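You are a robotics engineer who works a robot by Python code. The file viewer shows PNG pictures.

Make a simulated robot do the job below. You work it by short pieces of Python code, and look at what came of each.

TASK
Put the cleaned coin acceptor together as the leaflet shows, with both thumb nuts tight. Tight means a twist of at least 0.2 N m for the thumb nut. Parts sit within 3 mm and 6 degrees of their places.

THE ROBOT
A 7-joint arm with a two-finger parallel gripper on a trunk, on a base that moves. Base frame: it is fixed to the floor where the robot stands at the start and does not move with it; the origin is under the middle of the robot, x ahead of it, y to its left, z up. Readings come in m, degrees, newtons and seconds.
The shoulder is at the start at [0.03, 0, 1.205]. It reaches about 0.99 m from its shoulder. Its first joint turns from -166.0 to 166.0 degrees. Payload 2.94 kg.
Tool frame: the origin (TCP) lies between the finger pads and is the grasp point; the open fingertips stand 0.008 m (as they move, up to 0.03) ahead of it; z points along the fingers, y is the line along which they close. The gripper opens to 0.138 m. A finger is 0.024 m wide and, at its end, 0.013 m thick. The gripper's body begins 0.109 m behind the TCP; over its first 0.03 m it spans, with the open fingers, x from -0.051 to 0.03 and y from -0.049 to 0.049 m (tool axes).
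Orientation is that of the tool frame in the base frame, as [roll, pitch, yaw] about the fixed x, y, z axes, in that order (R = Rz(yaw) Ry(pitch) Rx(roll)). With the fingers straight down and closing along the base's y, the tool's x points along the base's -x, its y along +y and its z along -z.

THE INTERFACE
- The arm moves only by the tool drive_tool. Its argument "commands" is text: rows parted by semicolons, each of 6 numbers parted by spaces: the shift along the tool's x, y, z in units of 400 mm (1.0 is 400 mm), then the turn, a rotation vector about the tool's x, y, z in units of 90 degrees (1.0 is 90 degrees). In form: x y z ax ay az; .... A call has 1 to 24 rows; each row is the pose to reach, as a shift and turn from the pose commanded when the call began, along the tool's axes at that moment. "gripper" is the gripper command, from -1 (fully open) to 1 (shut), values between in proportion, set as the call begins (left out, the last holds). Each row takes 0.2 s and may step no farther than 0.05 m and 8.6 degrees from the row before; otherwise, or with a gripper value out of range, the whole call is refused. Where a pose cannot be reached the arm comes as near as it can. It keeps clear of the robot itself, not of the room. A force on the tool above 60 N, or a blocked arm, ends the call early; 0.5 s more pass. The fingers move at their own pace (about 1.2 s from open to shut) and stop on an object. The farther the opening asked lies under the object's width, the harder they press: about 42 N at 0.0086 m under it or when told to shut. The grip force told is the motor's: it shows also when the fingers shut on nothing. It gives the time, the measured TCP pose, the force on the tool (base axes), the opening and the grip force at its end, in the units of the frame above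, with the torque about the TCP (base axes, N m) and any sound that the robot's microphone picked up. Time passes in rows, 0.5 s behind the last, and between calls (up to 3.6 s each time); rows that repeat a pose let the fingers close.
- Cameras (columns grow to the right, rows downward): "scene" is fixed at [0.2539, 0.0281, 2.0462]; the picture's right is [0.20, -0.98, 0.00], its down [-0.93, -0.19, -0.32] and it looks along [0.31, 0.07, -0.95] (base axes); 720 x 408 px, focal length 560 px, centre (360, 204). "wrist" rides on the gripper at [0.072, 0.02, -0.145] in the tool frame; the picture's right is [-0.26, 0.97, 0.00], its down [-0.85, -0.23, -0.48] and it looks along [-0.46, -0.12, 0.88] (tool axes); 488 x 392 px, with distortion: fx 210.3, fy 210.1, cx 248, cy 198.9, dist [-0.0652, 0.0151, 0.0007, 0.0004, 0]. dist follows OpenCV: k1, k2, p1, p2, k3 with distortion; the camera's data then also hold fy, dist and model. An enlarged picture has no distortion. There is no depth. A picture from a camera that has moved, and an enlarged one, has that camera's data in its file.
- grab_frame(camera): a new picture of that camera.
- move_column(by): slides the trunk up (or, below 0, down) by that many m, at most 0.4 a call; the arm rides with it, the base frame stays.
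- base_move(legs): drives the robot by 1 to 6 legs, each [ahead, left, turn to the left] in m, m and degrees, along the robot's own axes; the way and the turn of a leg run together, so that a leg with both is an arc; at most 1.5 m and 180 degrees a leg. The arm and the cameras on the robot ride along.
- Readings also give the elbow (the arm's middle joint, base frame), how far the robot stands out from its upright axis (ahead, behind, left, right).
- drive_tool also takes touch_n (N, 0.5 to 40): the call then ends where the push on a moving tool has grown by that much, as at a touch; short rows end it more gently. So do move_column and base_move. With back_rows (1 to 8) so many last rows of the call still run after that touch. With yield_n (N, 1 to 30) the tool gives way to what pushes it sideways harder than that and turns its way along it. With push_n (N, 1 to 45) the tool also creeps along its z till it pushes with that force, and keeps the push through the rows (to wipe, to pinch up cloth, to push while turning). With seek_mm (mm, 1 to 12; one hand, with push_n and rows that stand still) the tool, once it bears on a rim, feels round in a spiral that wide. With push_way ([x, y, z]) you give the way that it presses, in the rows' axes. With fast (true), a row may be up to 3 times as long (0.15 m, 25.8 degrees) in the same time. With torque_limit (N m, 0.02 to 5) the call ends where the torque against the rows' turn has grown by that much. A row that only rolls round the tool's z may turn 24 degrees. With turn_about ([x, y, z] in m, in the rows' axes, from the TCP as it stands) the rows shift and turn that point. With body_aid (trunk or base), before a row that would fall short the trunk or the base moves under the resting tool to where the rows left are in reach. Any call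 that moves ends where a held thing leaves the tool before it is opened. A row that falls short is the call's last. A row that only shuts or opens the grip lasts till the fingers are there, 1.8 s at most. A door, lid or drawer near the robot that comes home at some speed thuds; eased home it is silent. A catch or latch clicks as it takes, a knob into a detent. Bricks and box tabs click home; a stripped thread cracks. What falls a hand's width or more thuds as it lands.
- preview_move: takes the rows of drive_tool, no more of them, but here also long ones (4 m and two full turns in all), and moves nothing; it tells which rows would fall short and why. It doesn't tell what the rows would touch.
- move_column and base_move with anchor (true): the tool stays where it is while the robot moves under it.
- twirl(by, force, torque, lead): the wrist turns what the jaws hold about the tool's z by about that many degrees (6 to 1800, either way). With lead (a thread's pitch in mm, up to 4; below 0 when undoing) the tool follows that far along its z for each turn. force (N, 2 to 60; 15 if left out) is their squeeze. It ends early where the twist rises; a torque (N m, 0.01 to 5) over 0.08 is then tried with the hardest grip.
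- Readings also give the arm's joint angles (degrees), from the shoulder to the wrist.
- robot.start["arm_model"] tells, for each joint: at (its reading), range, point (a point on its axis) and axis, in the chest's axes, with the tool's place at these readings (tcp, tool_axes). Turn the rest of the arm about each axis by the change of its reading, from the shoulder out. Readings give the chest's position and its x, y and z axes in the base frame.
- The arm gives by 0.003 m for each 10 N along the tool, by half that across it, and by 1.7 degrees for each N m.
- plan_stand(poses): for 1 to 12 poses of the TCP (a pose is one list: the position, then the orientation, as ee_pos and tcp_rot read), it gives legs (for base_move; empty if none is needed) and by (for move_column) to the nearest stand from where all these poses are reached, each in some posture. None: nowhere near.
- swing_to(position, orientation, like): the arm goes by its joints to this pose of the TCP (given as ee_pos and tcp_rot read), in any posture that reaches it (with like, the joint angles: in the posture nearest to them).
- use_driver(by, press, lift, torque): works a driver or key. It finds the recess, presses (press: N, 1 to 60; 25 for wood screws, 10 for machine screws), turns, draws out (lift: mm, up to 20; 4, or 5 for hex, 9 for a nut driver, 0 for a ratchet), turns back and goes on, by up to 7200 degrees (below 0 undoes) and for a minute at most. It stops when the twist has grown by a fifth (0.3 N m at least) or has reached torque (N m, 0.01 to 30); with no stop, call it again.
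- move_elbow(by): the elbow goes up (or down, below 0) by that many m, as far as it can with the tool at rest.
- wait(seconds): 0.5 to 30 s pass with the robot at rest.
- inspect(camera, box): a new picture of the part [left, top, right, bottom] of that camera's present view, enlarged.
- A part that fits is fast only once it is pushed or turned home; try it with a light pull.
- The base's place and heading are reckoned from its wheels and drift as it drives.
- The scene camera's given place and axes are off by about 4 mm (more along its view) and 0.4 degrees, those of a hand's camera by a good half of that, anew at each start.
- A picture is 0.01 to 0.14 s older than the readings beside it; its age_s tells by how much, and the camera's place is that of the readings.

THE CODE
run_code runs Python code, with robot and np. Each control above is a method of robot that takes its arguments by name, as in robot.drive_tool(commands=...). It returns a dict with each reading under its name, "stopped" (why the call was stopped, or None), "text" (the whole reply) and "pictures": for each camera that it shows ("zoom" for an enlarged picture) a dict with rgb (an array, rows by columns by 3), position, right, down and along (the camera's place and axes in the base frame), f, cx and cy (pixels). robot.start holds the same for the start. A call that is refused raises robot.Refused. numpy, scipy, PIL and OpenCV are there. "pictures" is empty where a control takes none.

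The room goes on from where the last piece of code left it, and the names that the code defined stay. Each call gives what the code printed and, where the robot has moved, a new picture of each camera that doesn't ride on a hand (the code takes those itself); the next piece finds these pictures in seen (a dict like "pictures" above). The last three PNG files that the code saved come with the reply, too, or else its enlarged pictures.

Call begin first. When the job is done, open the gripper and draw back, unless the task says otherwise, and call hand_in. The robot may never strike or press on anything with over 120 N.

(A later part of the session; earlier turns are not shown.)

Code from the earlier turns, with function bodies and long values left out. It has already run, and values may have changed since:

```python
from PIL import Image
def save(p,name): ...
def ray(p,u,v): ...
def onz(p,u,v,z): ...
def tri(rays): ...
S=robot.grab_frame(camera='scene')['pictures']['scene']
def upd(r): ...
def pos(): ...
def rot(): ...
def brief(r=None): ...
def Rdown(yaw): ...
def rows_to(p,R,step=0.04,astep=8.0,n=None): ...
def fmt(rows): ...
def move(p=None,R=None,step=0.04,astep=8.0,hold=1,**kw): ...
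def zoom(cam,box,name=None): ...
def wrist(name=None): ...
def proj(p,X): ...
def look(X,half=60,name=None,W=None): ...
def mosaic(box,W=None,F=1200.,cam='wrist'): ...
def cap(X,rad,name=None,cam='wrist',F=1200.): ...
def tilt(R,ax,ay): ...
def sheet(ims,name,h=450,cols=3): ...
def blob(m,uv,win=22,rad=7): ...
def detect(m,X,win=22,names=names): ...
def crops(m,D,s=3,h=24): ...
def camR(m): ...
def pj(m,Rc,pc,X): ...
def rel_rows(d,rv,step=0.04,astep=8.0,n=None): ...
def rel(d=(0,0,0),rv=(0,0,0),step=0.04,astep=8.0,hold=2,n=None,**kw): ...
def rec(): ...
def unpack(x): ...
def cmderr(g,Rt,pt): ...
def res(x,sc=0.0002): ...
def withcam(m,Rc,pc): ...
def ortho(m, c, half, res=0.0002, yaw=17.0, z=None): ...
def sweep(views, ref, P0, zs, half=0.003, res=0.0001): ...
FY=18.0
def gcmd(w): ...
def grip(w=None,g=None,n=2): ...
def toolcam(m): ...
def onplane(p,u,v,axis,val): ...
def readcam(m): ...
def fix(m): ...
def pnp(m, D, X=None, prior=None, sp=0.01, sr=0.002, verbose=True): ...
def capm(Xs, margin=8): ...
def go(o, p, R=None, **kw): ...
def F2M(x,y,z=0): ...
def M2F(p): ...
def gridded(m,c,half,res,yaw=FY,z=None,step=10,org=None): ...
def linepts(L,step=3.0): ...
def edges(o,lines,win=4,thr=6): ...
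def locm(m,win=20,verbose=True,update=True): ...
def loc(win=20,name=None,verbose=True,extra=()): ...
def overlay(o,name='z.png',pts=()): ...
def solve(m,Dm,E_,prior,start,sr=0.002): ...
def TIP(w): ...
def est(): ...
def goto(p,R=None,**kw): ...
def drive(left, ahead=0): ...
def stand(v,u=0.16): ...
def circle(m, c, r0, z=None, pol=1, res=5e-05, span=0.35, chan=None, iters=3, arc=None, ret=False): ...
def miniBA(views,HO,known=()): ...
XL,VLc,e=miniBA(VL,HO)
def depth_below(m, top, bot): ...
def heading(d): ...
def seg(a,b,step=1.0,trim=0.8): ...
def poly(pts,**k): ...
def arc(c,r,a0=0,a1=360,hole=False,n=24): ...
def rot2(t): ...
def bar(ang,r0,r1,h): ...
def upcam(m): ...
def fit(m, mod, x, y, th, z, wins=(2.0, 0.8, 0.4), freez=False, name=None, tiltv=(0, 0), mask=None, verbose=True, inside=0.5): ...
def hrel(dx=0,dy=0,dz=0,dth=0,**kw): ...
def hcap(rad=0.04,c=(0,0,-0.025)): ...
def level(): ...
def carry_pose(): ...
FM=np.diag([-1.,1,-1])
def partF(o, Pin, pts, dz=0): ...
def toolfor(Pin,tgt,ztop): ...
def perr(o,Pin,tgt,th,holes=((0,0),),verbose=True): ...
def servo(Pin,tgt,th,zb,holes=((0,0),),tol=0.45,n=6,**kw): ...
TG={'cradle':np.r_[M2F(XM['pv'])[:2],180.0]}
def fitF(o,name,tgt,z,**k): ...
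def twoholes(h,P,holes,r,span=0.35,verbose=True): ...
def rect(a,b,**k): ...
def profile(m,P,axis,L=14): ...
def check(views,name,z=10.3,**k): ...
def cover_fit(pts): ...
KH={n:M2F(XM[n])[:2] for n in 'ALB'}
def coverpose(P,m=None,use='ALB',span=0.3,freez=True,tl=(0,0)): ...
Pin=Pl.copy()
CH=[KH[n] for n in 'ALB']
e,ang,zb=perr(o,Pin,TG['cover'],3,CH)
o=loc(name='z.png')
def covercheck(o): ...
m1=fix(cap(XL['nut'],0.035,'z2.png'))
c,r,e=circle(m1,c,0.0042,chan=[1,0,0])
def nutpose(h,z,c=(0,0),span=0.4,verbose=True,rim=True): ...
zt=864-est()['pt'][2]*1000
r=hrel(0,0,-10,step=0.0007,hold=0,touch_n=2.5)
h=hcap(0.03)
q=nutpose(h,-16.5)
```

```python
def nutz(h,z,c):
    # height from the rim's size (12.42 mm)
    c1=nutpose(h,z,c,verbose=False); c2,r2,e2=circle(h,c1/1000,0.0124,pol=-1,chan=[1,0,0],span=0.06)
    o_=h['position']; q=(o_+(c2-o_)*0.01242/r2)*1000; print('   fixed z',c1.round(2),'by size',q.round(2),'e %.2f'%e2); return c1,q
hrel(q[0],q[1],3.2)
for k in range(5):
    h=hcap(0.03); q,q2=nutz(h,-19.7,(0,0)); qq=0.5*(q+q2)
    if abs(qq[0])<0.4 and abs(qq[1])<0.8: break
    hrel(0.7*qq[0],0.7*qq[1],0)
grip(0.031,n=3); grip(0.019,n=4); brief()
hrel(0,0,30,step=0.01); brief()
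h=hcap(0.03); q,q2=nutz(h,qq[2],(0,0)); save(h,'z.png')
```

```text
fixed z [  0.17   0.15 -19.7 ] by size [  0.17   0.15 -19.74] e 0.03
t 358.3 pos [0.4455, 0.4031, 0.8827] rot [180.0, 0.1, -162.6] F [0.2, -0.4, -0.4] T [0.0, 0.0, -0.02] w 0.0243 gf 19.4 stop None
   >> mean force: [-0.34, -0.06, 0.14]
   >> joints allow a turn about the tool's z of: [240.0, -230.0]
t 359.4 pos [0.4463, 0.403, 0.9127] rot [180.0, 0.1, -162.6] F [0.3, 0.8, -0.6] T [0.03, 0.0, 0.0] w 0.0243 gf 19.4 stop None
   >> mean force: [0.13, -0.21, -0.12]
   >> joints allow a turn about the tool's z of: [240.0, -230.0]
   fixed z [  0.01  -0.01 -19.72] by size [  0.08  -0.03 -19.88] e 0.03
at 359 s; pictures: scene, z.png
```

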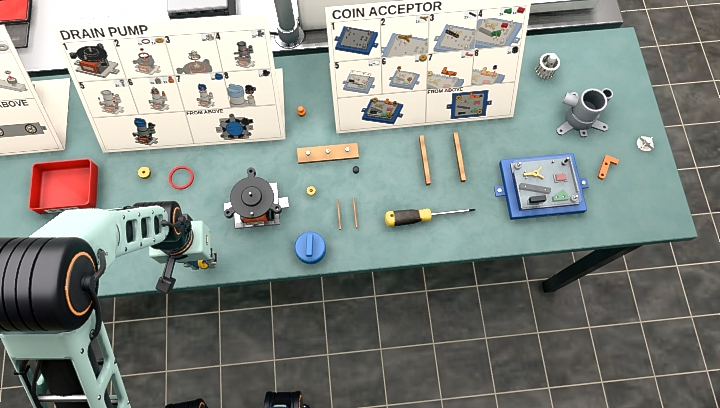

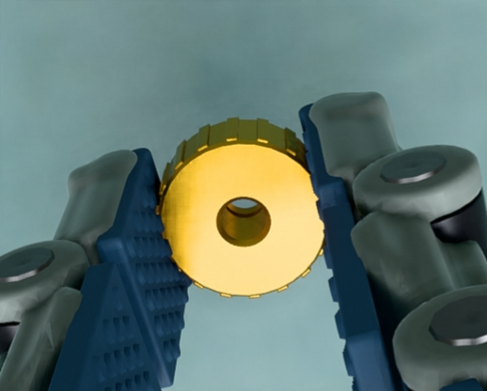

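```python
Pin=np.array([0.05,-0.02,0,-19.8])
carry_pose(); stand(-0.47,0.17)
goto([0.775,-0.28,0.99],Rdown(FY)); o=loc(35)
TG['nutB']=np.r_[KH['B'],90.]
p,R=toolfor(Pin,TG['nutB'],60); go(o,p,R); o=loc()
q,q2=nutz(upcam(o),Pin[3],(0,0))
o=servo(Pin,TG['nutB'],14,27.5,tol=0.4,n=6); brief(); overlay(o)
```

```text
base [0.3021, -0.4175, 18.2] None
loc pins ['w1', 'w2', 'r1', 'r2', 'A'] edges (202, 205) tcp(F) [-18.42  -1.55 111.59] lean/yaw [ 0.2  -0.23  0.11]
loc pins ['r1', 'r2', 's1', 's2', 'A'] edges (216, 218) tcp(F) [-52.85  43.37  78.7 ] lean/yaw [-0.    0.19  0.14]
   fixed z [  0.03  -0.07 -19.8 ] by size [  0.06  -0.07 -19.91] e 0.03
loc pins ['r1', 'r2', 's1', 's2', 'pv', 'A'] edges (209, 212) tcp(F) [-53.5   43.5   61.42] lean/yaw [-0.02  0.23  0.1 ]
   hole err [[0.28, -0.64]] ang -0.10 bottom z [27.62]
loc pins ['r1', 'r2', 's1', 's2', 'pv', 'A'] edges (214, 214) tcp(F) [-54.56  44.58  62.41] lean/yaw [0.01 0.15 0.1 ]
   hole err [[-0.75, 0.48]] ang -0.10 bottom z [28.61]
loc pins ['r1', 'r2', 's1', 's2', 'pv', 'A'] edges (214, 216) tcp(F) [-53.38  44.51  61.89] lean/yaw [ 0.05 -0.08 -0.19]
   hole err [[0.45, 0.56]] ang 0.19 bottom z [28.09]
loc pins ['r1', 'r2', 's1', 's2', 'pv', 'A'] edges (211, 212) tcp(F) [-54.54  43.6   60.67] lean/yaw [ 0.04 -0.1  -0.2 ]
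   hole err [[-0.72, -0.34]] ang 0.20 bottom z [26.88]
loc pins ['r1', 'r2', 's1', 's2', 'pv', 'A'] edges (207, 215) tcp(F) [-53.19  43.57  61.64] lean/yaw [-0.04 -0.04 -0.13]
   hole err [[0.59, -0.4]] ang 0.13 bottom z [27.84]
loc pins ['r1', 'r2', 's1', 's2', 'pv', 'A'] edges (211, 214) tcp(F) [-54.36  43.72  61.39] lean/yaw [-0.01 -0.03  0.34]
   hole err [[-0.57, -0.27]] ang -0.34 bottom z [27.59]
t 375.4 pos [0.807, -0.2304, 0.9379] rot [179.9, 0.1, -162.0] F [0.6, 0.4, -0.2] T [0.0, -0.01, -0.02] w 0.0243 gf 19.3 stop None
   >> mean force: [-0.21, -0.47, -0.49]
   >> joints allow a turn about the tool's z of: [210.0, -220.0]
at 375 s; pictures: scene, z.png
```

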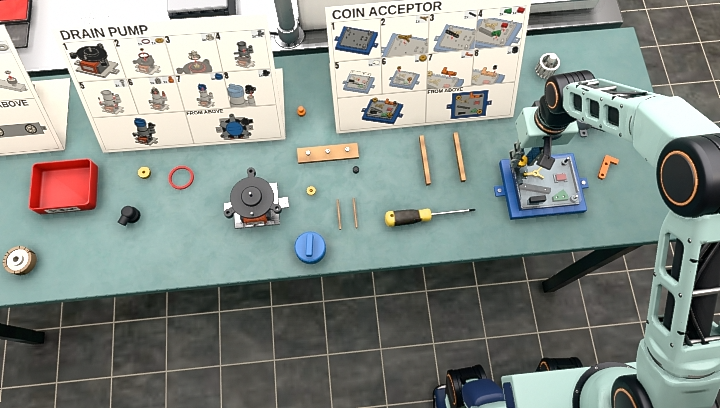

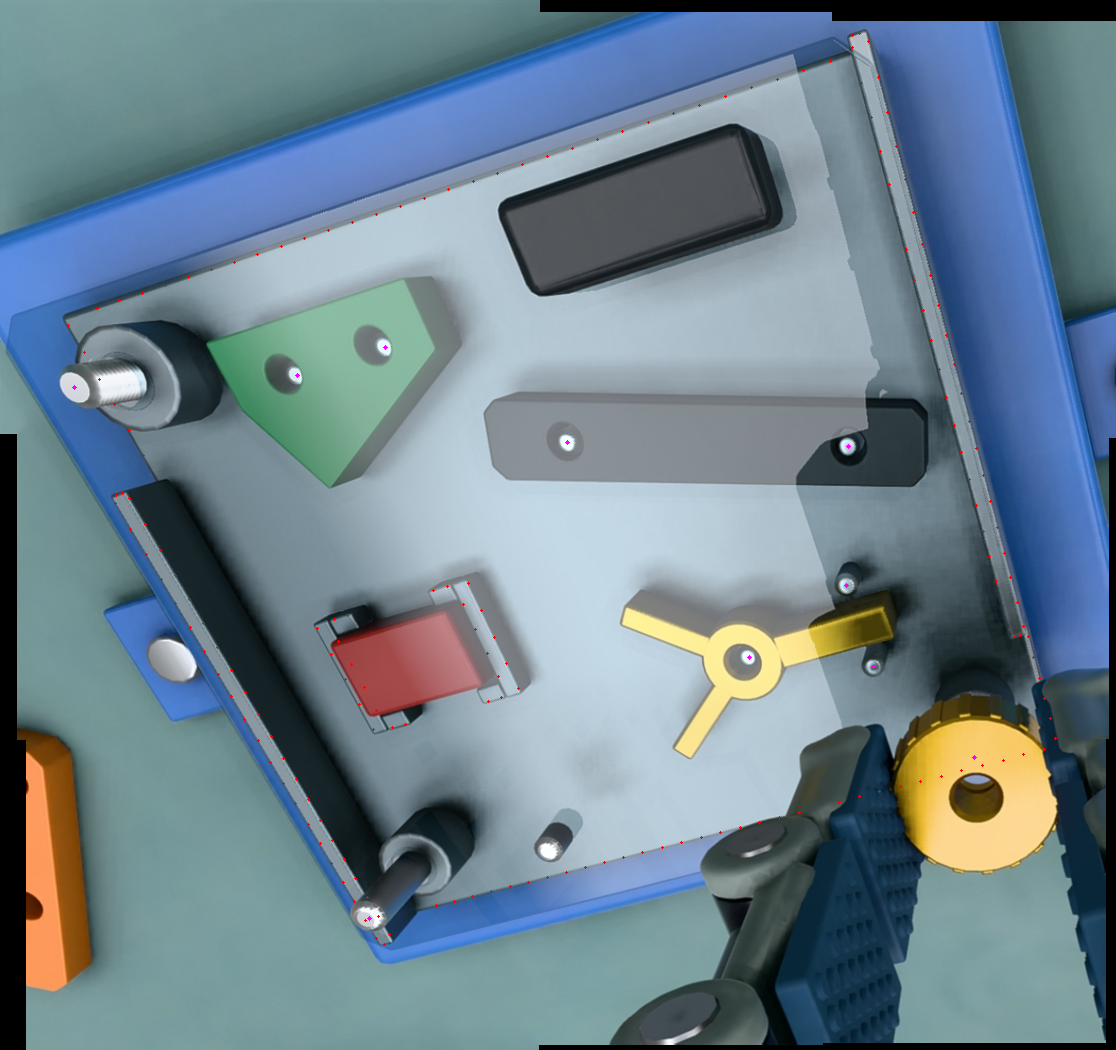

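```python
r=hrel(0.1,-0.3,-1); 
r=hrel(0,0,-10,step=0.0006,hold=0,touch_n=4); upd(robot.wait(seconds=0.5)); brief(); o=loc(); perr(o,Pin,TG['nutB'],14)
q,q2=nutz(upcam(o),Pin[3],(0,0)); h=hcap(0.03); save(h,'z.png')
```

```text
STOPPED: stopped in row 17: the force on the tool changed by as much as was asked; the commanded pose now lies on the row's line, as far along as the tool got
t 380.7 pos [0.8071, -0.2304, 0.9302] rot [-180.0, 0.2, -162.0] F [0.2, -0.1, 0.3] T [-0.02, -0.01, 0.0] w 0.0243 gf 19.4 stop None
   >> mean force: [0.85, -0.18, 0.6]
loc pins ['r1', 'r2', 's1', 's2', 'pv', 'A'] edges (202, 209) tcp(F) [-53.69  43.92  53.21] lean/yaw [-0.02 -0.13  0.32]
   hole err [[0.09, -0.02]] ang -0.32 bottom z [19.41]
   fixed z [ -0.08   0.03 -19.8 ] by size [  0.09  -0.02 -20.24] e 0.03
at 381 s; pictures: scene, z.png
```

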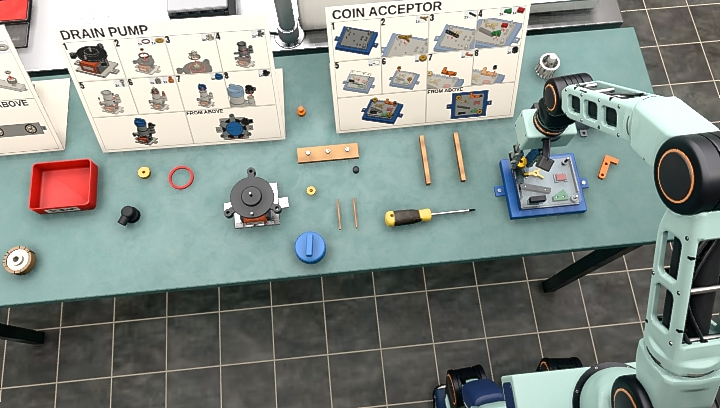

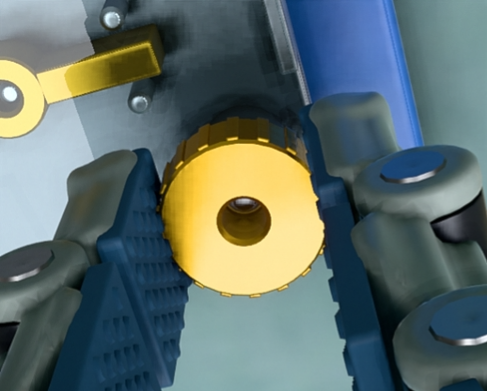

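```python
r=rel(rv=(0,0,170),astep=15,hold=2,push_n=4,torque_limit=0.15); print(r['text'])
o=loc(name='z.png'); perr(o,Pin,TG['nutB'],14); q,q2=nutz(upcam(o),Pin[3],(0,0))
```

```text
time: 383.7
ee_pos: [0.8075, -0.2303, 0.9297]
tcp_rot: [-179.9, -0.4, 27.8]
wrist_force: [3.1, -0.1, 4.7]
mean force: [2.09, 0.35, 3.32]
torque: [-0.02, -0.01, 0.04]
gripper_width: 0.0243
grip_force: 19.7
joint angles: [-29.4, 48.0, -37.2, 99.7, 39.1, 45.7, 143.3]
elbow: [0.5373, -0.2147, 1.425]
joints allow a turn about the tool's z of: [40.0, -360.0]
trunk travel left (down, up): [-0.426, 0.028]
robot x, y, heading: [0.3021, -0.4174, 18.2]
stands out: [0.639, 0.283, 0.283, 0.283]
chest position: [0.3005, -0.4174, 1.2061]
chest axes: [[0.9512, 0.3086, 0.0001], [-0.3086, 0.9512, 0.0], [-0.0001, -0.0001, 1.0]]
loc pins ['r2'] edges (138, 179) tcp(F) [-53.76  43.8   52.39] lean/yaw [  0.1    0.32 170.37]
   hole err [[-0.08, -0.13]] ang -170.37 bottom z [18.59]
   fixed z [ -0.12   0.02 -19.8 ] by size [ -0.02  -0.01 -20.09] e 0.05
at 384 s; pictures: scene, z.png
```

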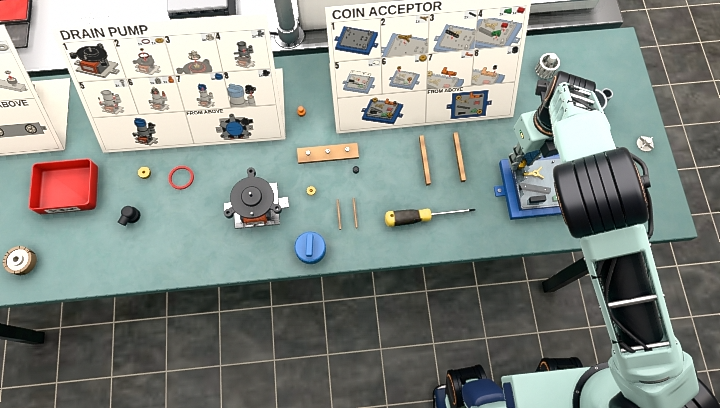

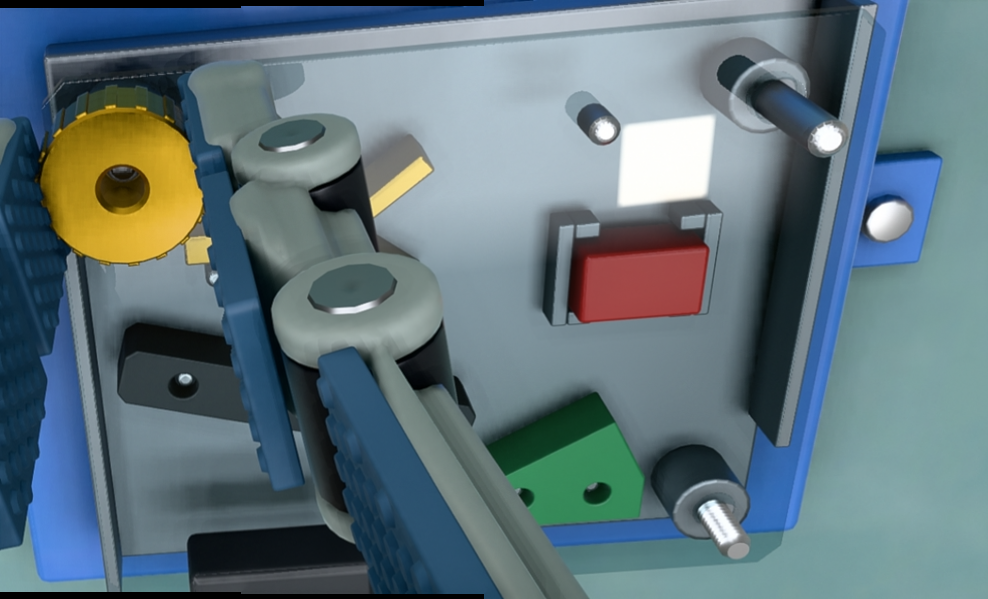

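```python
r=upd(robot.twirl(by=720,force=15,torque=0.3,lead=1.0)); print(r['text'])
o=loc(name='z.png'); q,q2=nutz(upcam(o),Pin[3],(0,0)); print('nut top',M2F(o['pt']+o['Rt']@FM@q2/1000))
```

```text
time: 427.4
ee_pos: [0.8087, -0.23, 0.9273]
tcp_rot: [-180.0, -0.7, 27.2]
wrist_force: [0.0, 0.7, -0.4]
mean force: [0.24, -0.21, 0.01]
torque: [-0.02, 0.01, -0.01]
gripper_width: 0.0369
grip_force: 0.1
joint angles: [-30.2, 48.5, -38.1, 100.0, 40.5, 45.3, 142.8]
elbow: [0.5368, -0.2094, 1.4254]
trunk travel left (down, up): [-0.425, 0.028]
robot x, y, heading: [0.3021, -0.4174, 18.2]
stands out: [0.638, 0.283, 0.283, 0.283]
chest position: [0.3006, -0.4173, 1.206]
chest axes: [[0.9512, 0.3086, 0.0], [-0.3086, 0.9512, 0.0], [0.0, 0.0, 1.0]]
fingers rolled: 720.0
strokes: 5
loc pins ['r2', 's1', 's2', 'B'] edges (149, 185) tcp(F) [-53.93  44.13  49.98] lean/yaw [ -0.14   0.63 171.02]
   fixed z [  0.39   0.04 -19.8 ] by size [  0.24   0.08 -19.48] e 0.03
nut top [-53.7987  44.1222  30.4966]
at 427 s; pictures: scene, z.png
```

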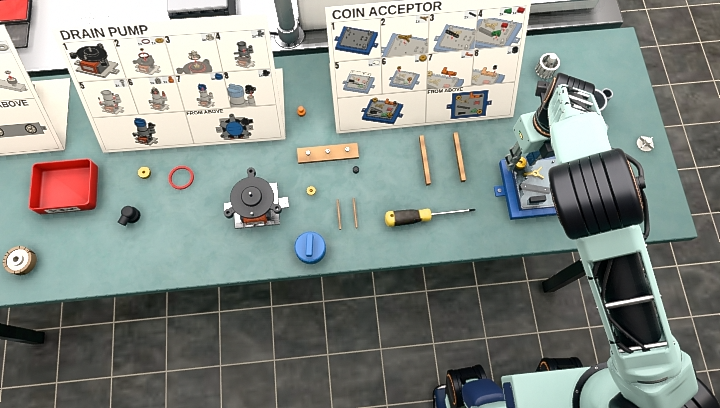

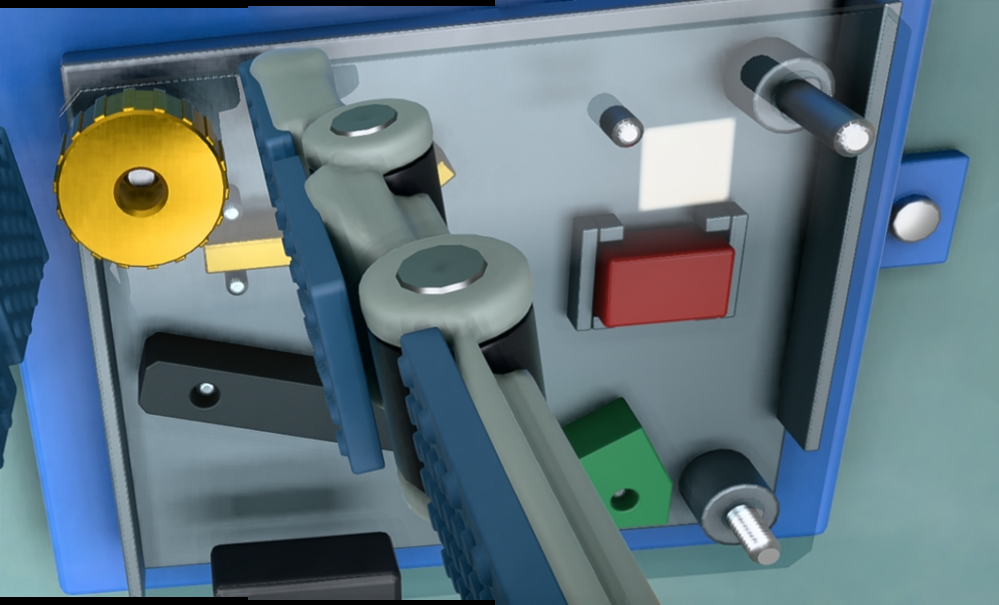

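```python
r=upd(robot.twirl(by=1080,force=15,torque=0.3,lead=1.0)); print(r['text'])
o=loc(name='z.png'); q,q2=nutz(upcam(o),Pin[3],(0,0)); print('nut top',M2F(o['pt']+o['Rt']@FM@q2/1000))
```

```text
time: 485.9
ee_pos: [0.8079, -0.2314, 0.9247]
tcp_rot: [179.1, 0.0, 156.6]
wrist_force: [0.3, -0.2, -0.5]
mean force: [-0.11, 0.04, -0.28]
torque: [0.0, 0.01, -0.01]
gripper_width: 0.0367
grip_force: 0.2
joint angles: [-8.3, 42.0, -8.3, 100.2, 10.2, 37.9, 35.4]
elbow: [0.5704, -0.2958, 1.4514]
trunk travel left (down, up): [-0.425, 0.028]
robot x, y, heading: [0.3021, -0.4174, 18.2]
stands out: [0.593, 0.283, 0.283, 0.283]
chest position: [0.3006, -0.4173, 1.206]
chest axes: [[0.9512, 0.3086, 0.0], [-0.3086, 0.9512, 0.0], [0.0, 0.0, 1.0]]
fingers rolled: 589.0
strokes: 7
stopped: the twist at the wrist rose to the torque asked for
loc pins ['r1', 'r2', 's1', 'B'] edges (148, 163) tcp(F) [-53.38  43.82  47.91] lean/yaw [-0.79 -0.02 41.69]
   fixed z [  0.19   0.07 -19.8 ] by size [ -0.19   0.16 -18.91] e 0.03
nut top [-53.8176  43.9673  29.0007]
at 486 s; pictures: scene, z.png
```

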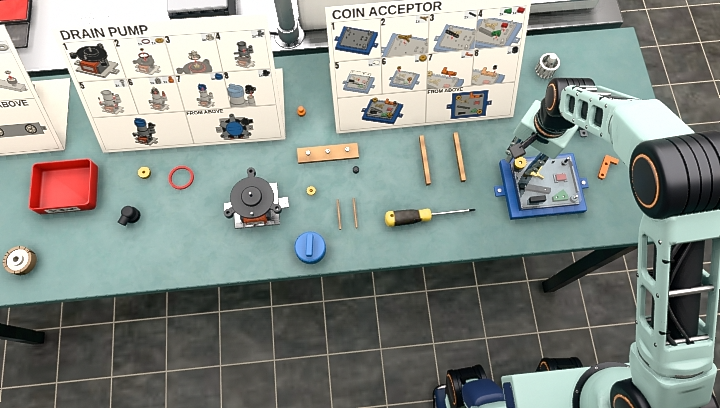

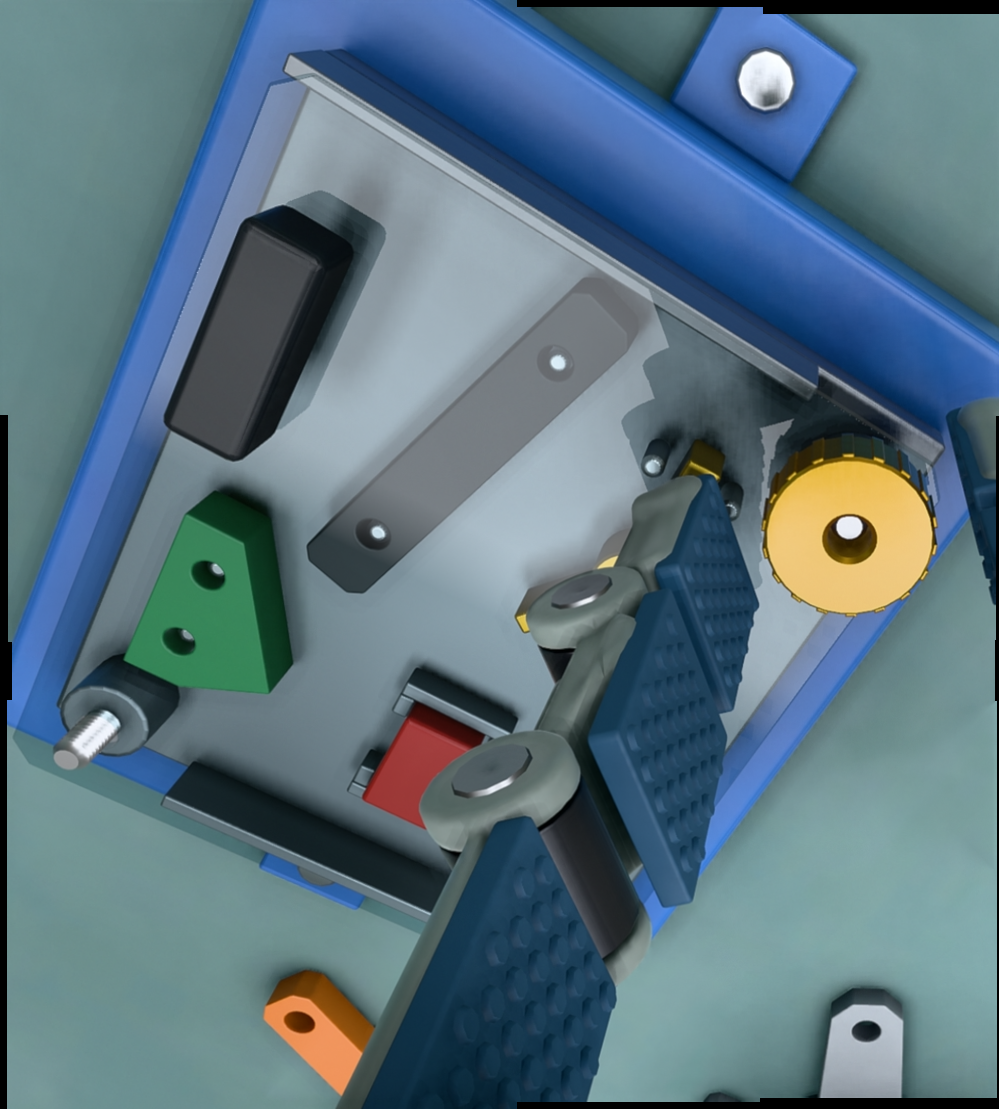

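```python
hrel(0,0,20,step=0.005); hrel(0,0,40,step=0.02)
carry_pose(); stand(0.38,0.17); grip(0.07,n=3)
a=np.radians(17.1); U=np.array([np.cos(a),np.sin(a),0]); Vv=np.array([-np.sin(a),np.cos(a),0])
nb=onz(S,143.5,172.5,0.864); print(nb,nb@U,[onz(S,*q,0.85)@U for q in [(105,152),(285,138)]])
goto([nb[0]-0.04,nb[1]-0.012,1.0],Rdown(17)); brief()
W=fix(wrist('w.png'))
```

```text
base [0.0486, 0.4194, 18.5] None
[0.6199 0.6059 0.864 ] 0.7706689249856689 [np.float64(0.8369203078565975), np.float64(0.833442338277973)]
t 501.4 pos [0.5808, 0.5937, 0.9998] rot [179.9, 0.1, -163.0] F [0.6, -0.2, 0.8] T [0.0, 0.01, -0.03] w 0.07 gf 0.4 stop None
   >> mean force: [0.55, 0.4, -0.35]
   >> joints allow a turn about the tool's z of: [210.0, -210.0]
at 501 s; pictures: scene, w.png
```

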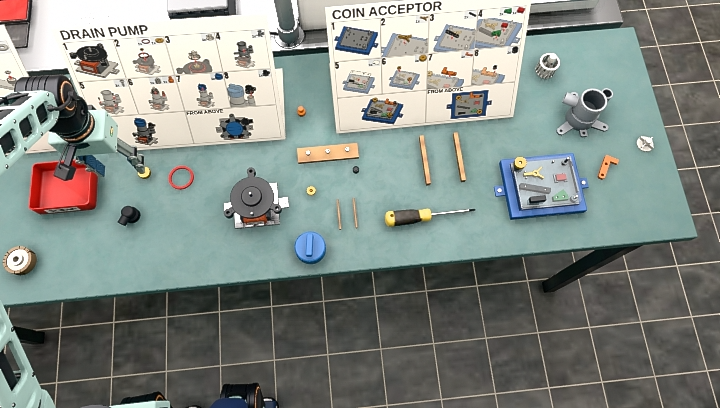

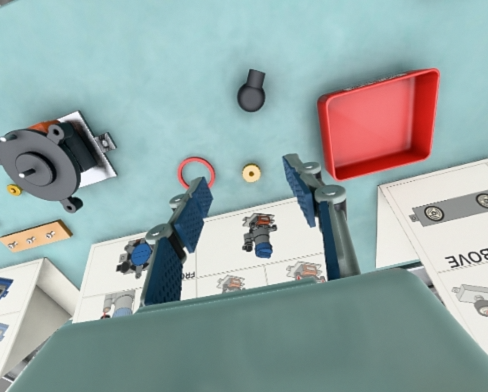

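```python
c=onz(W,252,173,0.864); print(c)
grip(0.042,n=3); goto([c[0],c[1],0.94],Rdown(17),step=0.02)
m1=fix(cap(c,0.03)); q=nutpose(m1,864,c[:2]*1000,span=0.6)
goto([q[0]/1000,q[1]/1000,0.90],Rdown(17),step=0.02)
h=hcap(0.03,(0,0,-0.036)); zt=864-est()['pt'][2]*1000; q=nutpose(h,zt,span=0.6); q,q2=nutz(h,zt,q[:2])
hrel(q[0],q[1],zt+22,step=0.004,touch_n=5)
r=hrel(0,0,-10,step=0.0007,hold=0,touch_n=2.5); upd(robot.wait(seconds=0.5)); brief(); print(est()['pt'])
h=hcap(0.03); q=nutpose(h,-16.5); nutz(h,-16.5,q[:2]); save(h,'z.png')
```

```text
[0.6188 0.6044 0.864 ]
nut hole [618.96 602.36 864.  ] r 4.10 e 0.02  rim [618.94 602.37 864.  ] r 12.43 e 0.03
nut hole [  1.02   1.54 -36.34] r 4.12 e 0.01  rim [  1.     1.55 -36.34] r 12.41 e 0.02
   fixed z [  1.02   1.54 -36.34] by size [  1.07   1.53 -36.5 ] e 0.02
STOPPED: stopped in row 11: the force on the tool changed by as much as was asked; the commanded pose now lies on the row's line, as far along as the tool got
t 509.9 pos [0.6199, 0.6037, 0.8796] rot [-179.6, 0.0, -163.3] F [-0.1, 0.8, -1.0] T [-0.02, 0.0, 0.02] w 0.0413 gf 0.0 stop None
   >> mean force: [-0.35, -0.43, 0.5]
[0.6202 0.604  0.8793]
nut hole [ -0.22  -1.17 -16.5 ] r 4.12 e 0.01  rim [ -0.21  -1.17 -16.5 ] r 12.41 e 0.02
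   fixed z [ -0.22  -1.17 -16.5 ] by size [ -0.15  -1.18 -16.63] e 0.02
at 510 s; pictures: scene, z.png
```

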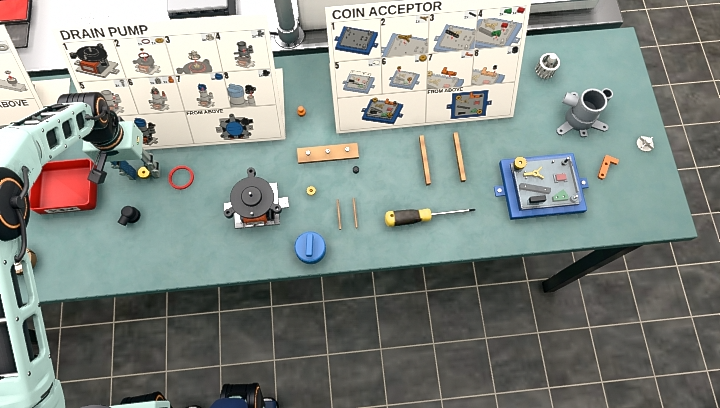

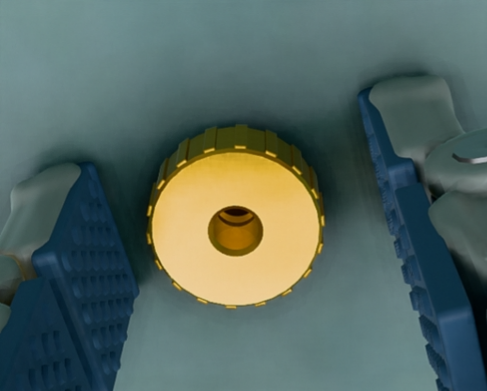

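```python
hrel(q[0],q[1],3.2)
for k in range(5):
    h=hcap(0.03); q,q2=nutz(h,-19.7,(0,0)); qq=0.3*q+0.7*q2
    if abs(qq[0])<0.4 and abs(qq[1])<0.9: break
    hrel(0.6*qq[0],0.6*qq[1],0)
grip(0.031,n=3); grip(0.019,n=4); brief()
hrel(0,0,30,step=0.01); brief()
h=hcap(0.03); q,q2=nutz(h,qq[2],(0,0)); save(h,'z.png')
```

```text
fixed z [ -0.67  -0.31 -19.7 ] by size [ -0.67  -0.3  -19.68] e 0.02
   fixed z [ -0.51   0.17 -19.7 ] by size [ -0.43   0.15 -19.88] e 0.03
   fixed z [  0.41   1.18 -19.7 ] by size [  0.53   1.13 -20.04] e 0.02
   fixed z [ -0.11  -0.34 -19.7 ] by size [ -0.3   -0.28 -19.26] e 0.02
t 515.1 pos [0.6194, 0.6033, 0.8817] rot [-179.6, 0.0, -163.3] F [0.8, -0.2, -0.2] T [0.0, 0.0, -0.01] w 0.0257 gf 24.6 stop None
   >> mean force: [0.23, -0.15, 0.05]
   >> joints allow a turn about the tool's z of: [210.0, -210.0]
t 516.2 pos [0.6186, 0.6042, 0.9133] rot [-179.6, 0.0, -163.3] F [-0.1, 0.1, -0.7] T [0.01, -0.04, -0.02] w 0.0257 gf 24.5 stop None
   >> mean force: [0.11, -0.11, -0.3]
   >> joints allow a turn about the tool's z of: [210.0, -210.0]
   fixed z [  0.19  -0.15 -19.4 ] by size [  0.06  -0.1  -19.1 ] e 0.03
at 516 s; pictures: scene, z.png
```

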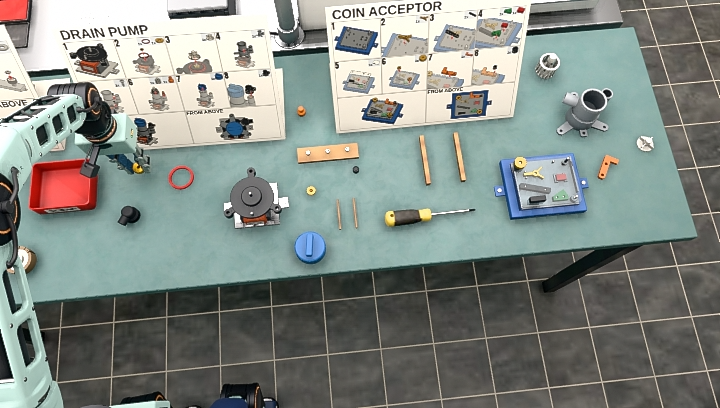

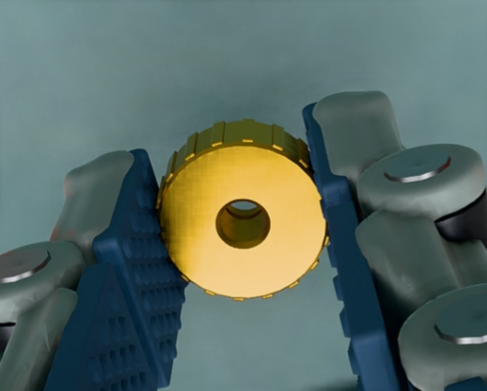

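```python
Pin=np.array([0.08,-0.1,0,-19.2])
carry_pose(); stand(-0.50,0.16)
goto([0.775,-0.28,1.0],Rdown(FY)); o=loc(40)
TG['nutA']=np.r_[KH['A'],90.]
p,R=toolfor(Pin,TG['nutA'],60); go(o,p,R); o=loc()
q,q2=nutz(upcam(o),Pin[3],(0,0))
o=servo(Pin,TG['nutA'],14,27.5,tol=0.55,n=5); brief(); overlay(o)
```

```text
base [0.3054, -0.4349, 18.6] None
loc pins ['w1', 'w2', 'r1', 'r2', 'A'] edges (181, 186) tcp(F) [-15.06 -10.09 122.49] lean/yaw [ 0.12 -0.03  0.19]
loc pins ['w2', 'r1', 'r2', 's1', 's2', 'pv', 'L'] edges (165, 174) tcp(F) [ 52.32 -43.26  80.23] lean/yaw [0.15 0.19 0.19]
   fixed z [  0.05  -0.14 -19.2 ] by size [  0.07  -0.12 -19.29] e 0.03
loc pins ['w2', 'r1', 'r2', 's1', 's2', 'pv', 'L'] edges (160, 167) tcp(F) [ 53.39 -43.72  60.57] lean/yaw [-0.33 -0.35  0.26]
   hole err [[-0.39, 0.34]] ang -0.26 bottom z [27.37]
t 530.2 pos [0.7628, -0.3581, 0.9377] rot [179.6, 0.3, -161.8] F [-0.4, 0.3, -0.9] T [0.01, -0.02, -0.01] w 0.0257 gf 24.3 stop None
   >> mean force: [0.09, 0.63, -0.66]
   >> joints allow a turn about the tool's z of: [230.0, -210.0]
at 530 s; pictures: scene, z.png
```

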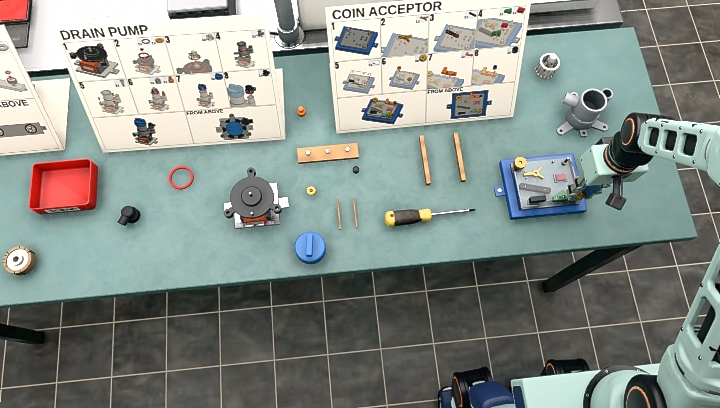

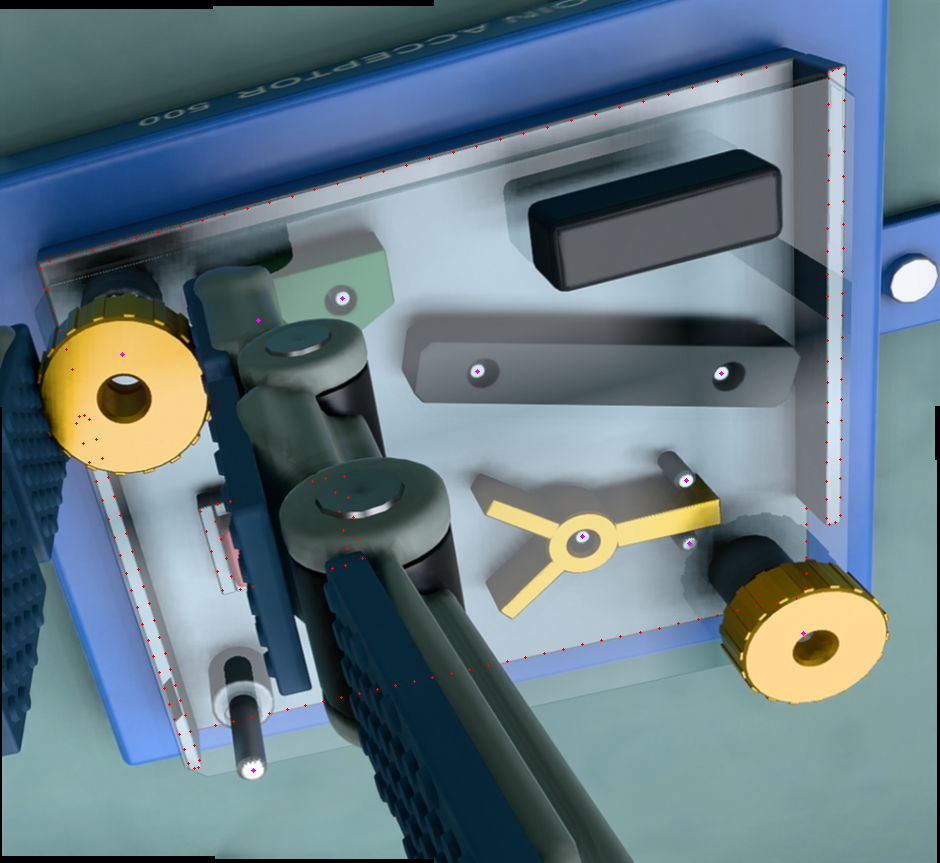

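```python
r=hrel(0,0,-11,step=0.0006,hold=0,touch_n=4); upd(robot.wait(seconds=0.5)); brief(); o=loc(); e,ang,zb=perr(o,Pin,TG['nutA'],14)
q,q2=nutz(upcam(o),Pin[3],(0,0))
if zb<20.5 and np.abs(e).max()<0.9:
    r=rel(rv=(0,0,170),astep=15,hold=2,push_n=4,torque_limit=0.15); brief()
    o=loc(); perr(o,Pin,TG['nutA'],14); q,q2=nutz(upcam(o),Pin[3],(0,0))
save(o,'z.png')
```

```text
STOPPED: stopped in row 19: the force on the tool changed by as much as was asked; the commanded pose now lies on the row's line, as far along as the tool got
t 535.1 pos [0.7638, -0.3574, 0.9291] rot [179.8, 0.4, -161.8] F [0.0, 0.0, -0.3] T [-0.04, -0.02, -0.04] w 0.0252 gf 24.3 stop None
   >> mean force: [-0.02, 0.11, 0.01]
loc pins ['w2', 'r1', 'r2', 's1', 's2', 'pv', 'L'] edges (157, 167) tcp(F) [ 53.83 -43.97  52.25] lean/yaw [-0.3  -0.44  0.23]
   hole err [[0.07, 0.15]] ang -0.23 bottom z [19.05]
   fixed z [ -0.07   0.05 -19.2 ] by size [  0.06  -0.01 -19.55] e 0.03
t 538.0 pos [0.7634, -0.3579, 0.9286] rot [-179.7, -0.4, 28.3] F [-0.9, -0.1, 1.2] T [-0.01, -0.04, 0.03] w 0.0239 gf 20.1 stop None
   >> mean force: [-0.18, 0.01, 4.22]
   >> joints allow a turn about the tool's z of: [60.0, -360.0]
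loc pins ['w1', 'w2', 'r1', 's1', 's2', 'pv'] edges (182, 191) tcp(F) [ 54.01 -44.3   51.44] lean/yaw [  0.45   0.41 170.15]
   hole err [[-0.06, -0.42]] ang -170.15 bottom z [18.25]
   fixed z [ -0.37  -0.12 -19.2 ] by size [ -0.5   -0.06 -18.83] e 0.05
at 538 s; pictures: scene, z.png
```

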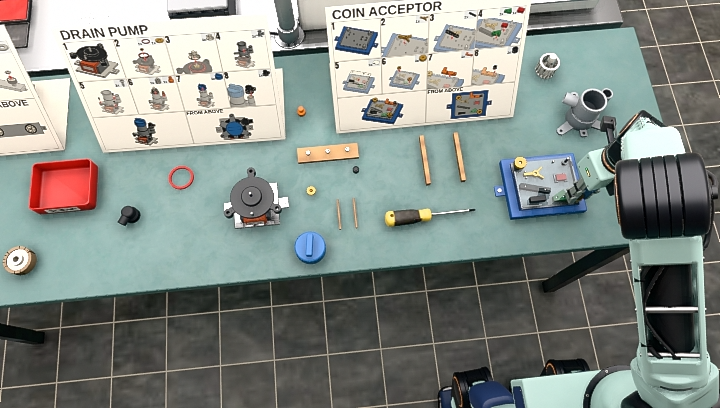

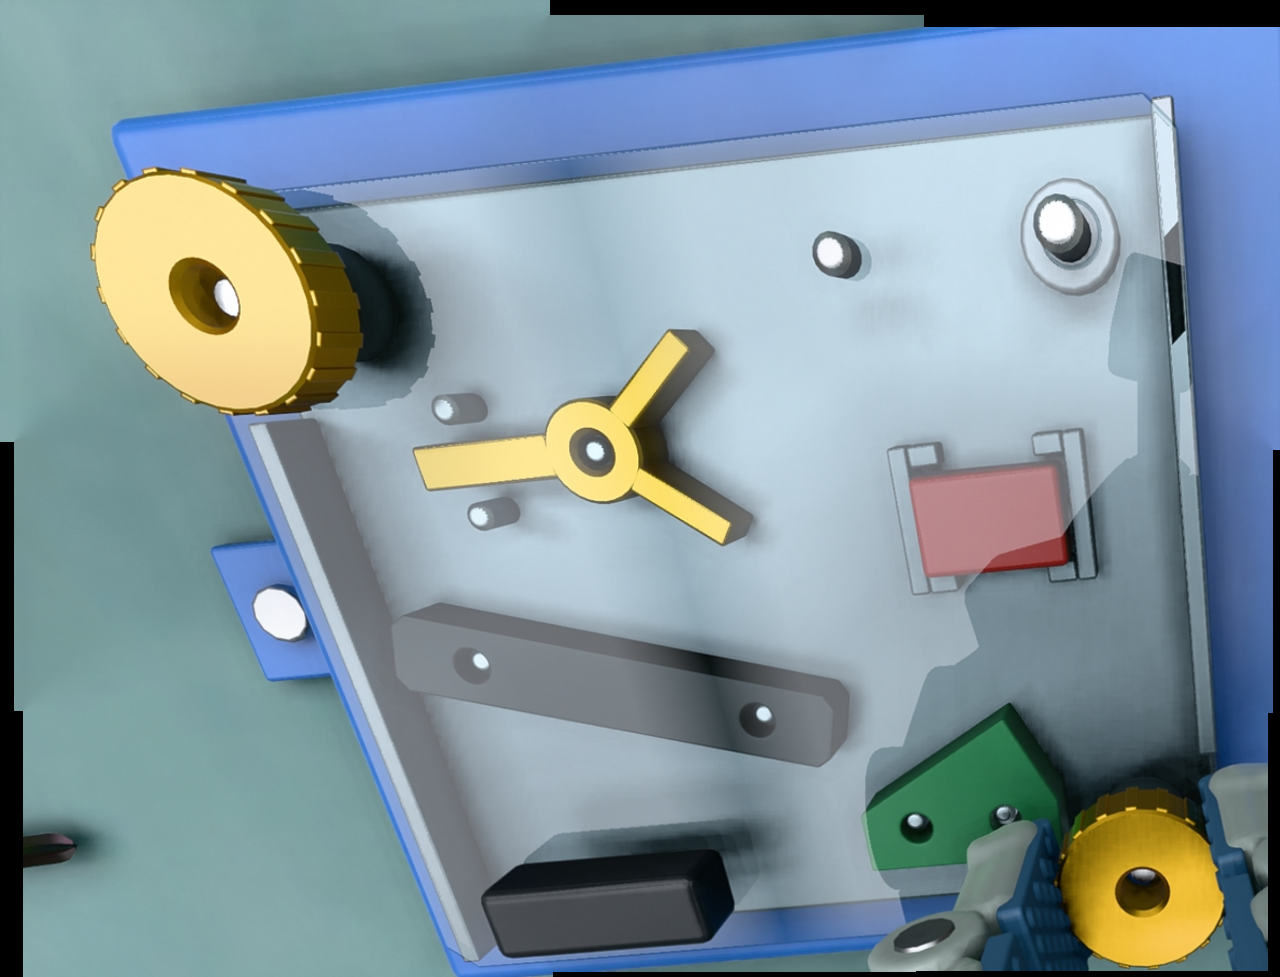

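```python
r=upd(robot.twirl(by=720,force=15,torque=0.3,lead=1.0)); brief()
o=loc(); q,q2=nutz(upcam(o),Pin[3],(0,0)); top=M2F(o['pt']+o['Rt']@FM@q2/1000); print('nut top',top)
if not r['stopped']:
    go(o,F2M(*KH['A'],top[2]+20.6),Rdown(heading(o['Rt']@FM@[1,0,0]))); o=loc()
    r=upd(robot.twirl(by=1080,force=15,torque=0.3,lead=1.0)); brief()
    o=loc(); q,q2=nutz(upcam(o),Pin[3],(0,0)); print('nut top',M2F(o['pt']+o['Rt']@FM@q2/1000))
save(o,'z.png')
```

```text
t 580.9 pos [0.7636, -0.3565, 0.9253] rot [179.8, -1.0, 28.2] F [0.0, 0.5, 0.1] T [-0.06, 0.0, 0.0] w 0.0373 gf 0.0 stop None
   >> mean force: [-0.3, 0.17, 0.19]
   >> fingers rolled: 720.0
   >> strokes: 5
loc pins ['w2', 'r1', 's1', 's2', 'pv'] edges (177, 183) tcp(F) [ 53.71 -44.34  48.62] lean/yaw [ -0.11   0.98 170.24]
   fixed z [  0.31  -0.12 -19.2 ] by size [ -0.48   0.12 -17.31] e 0.03
nut top [ 53.7347 -43.5472  31.3222]
loc pins ['w2', 'r1', 's1', 's2', 'pv'] edges (179, 183) tcp(F) [ 53.91 -44.    52.03] lean/yaw [  0.17   0.04 170.25]
t 639.9 pos [0.7638, -0.3589, 0.9271] rot [-179.4, -0.3, 162.8] F [0.6, -0.2, -0.1] T [0.0, 0.0, 0.05] w 0.0371 gf 0.1 stop the twist at the wrist rose to the torque asked for
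   >> mean force: [-0.14, 0.29, -0.25]
   >> fingers rolled: 584.0
   >> strokes: 7
   >> stopped: the twist at the wrist rose to the torque asked for
loc pins ['w2', 'r1', 'r2', 's1', 's2', 'pv', 'A'] edges (163, 164) tcp(F) [ 53.62 -43.72  49.8 ] lean/yaw [ 0.64  0.41 35.57]
   fixed z [ -0.6    0.33 -19.2 ] by size [  0.01   0.17 -20.63] e 0.03
nut top [ 53.5822 -43.8651  29.1667]
at 640 s; pictures: scene, z.png
```

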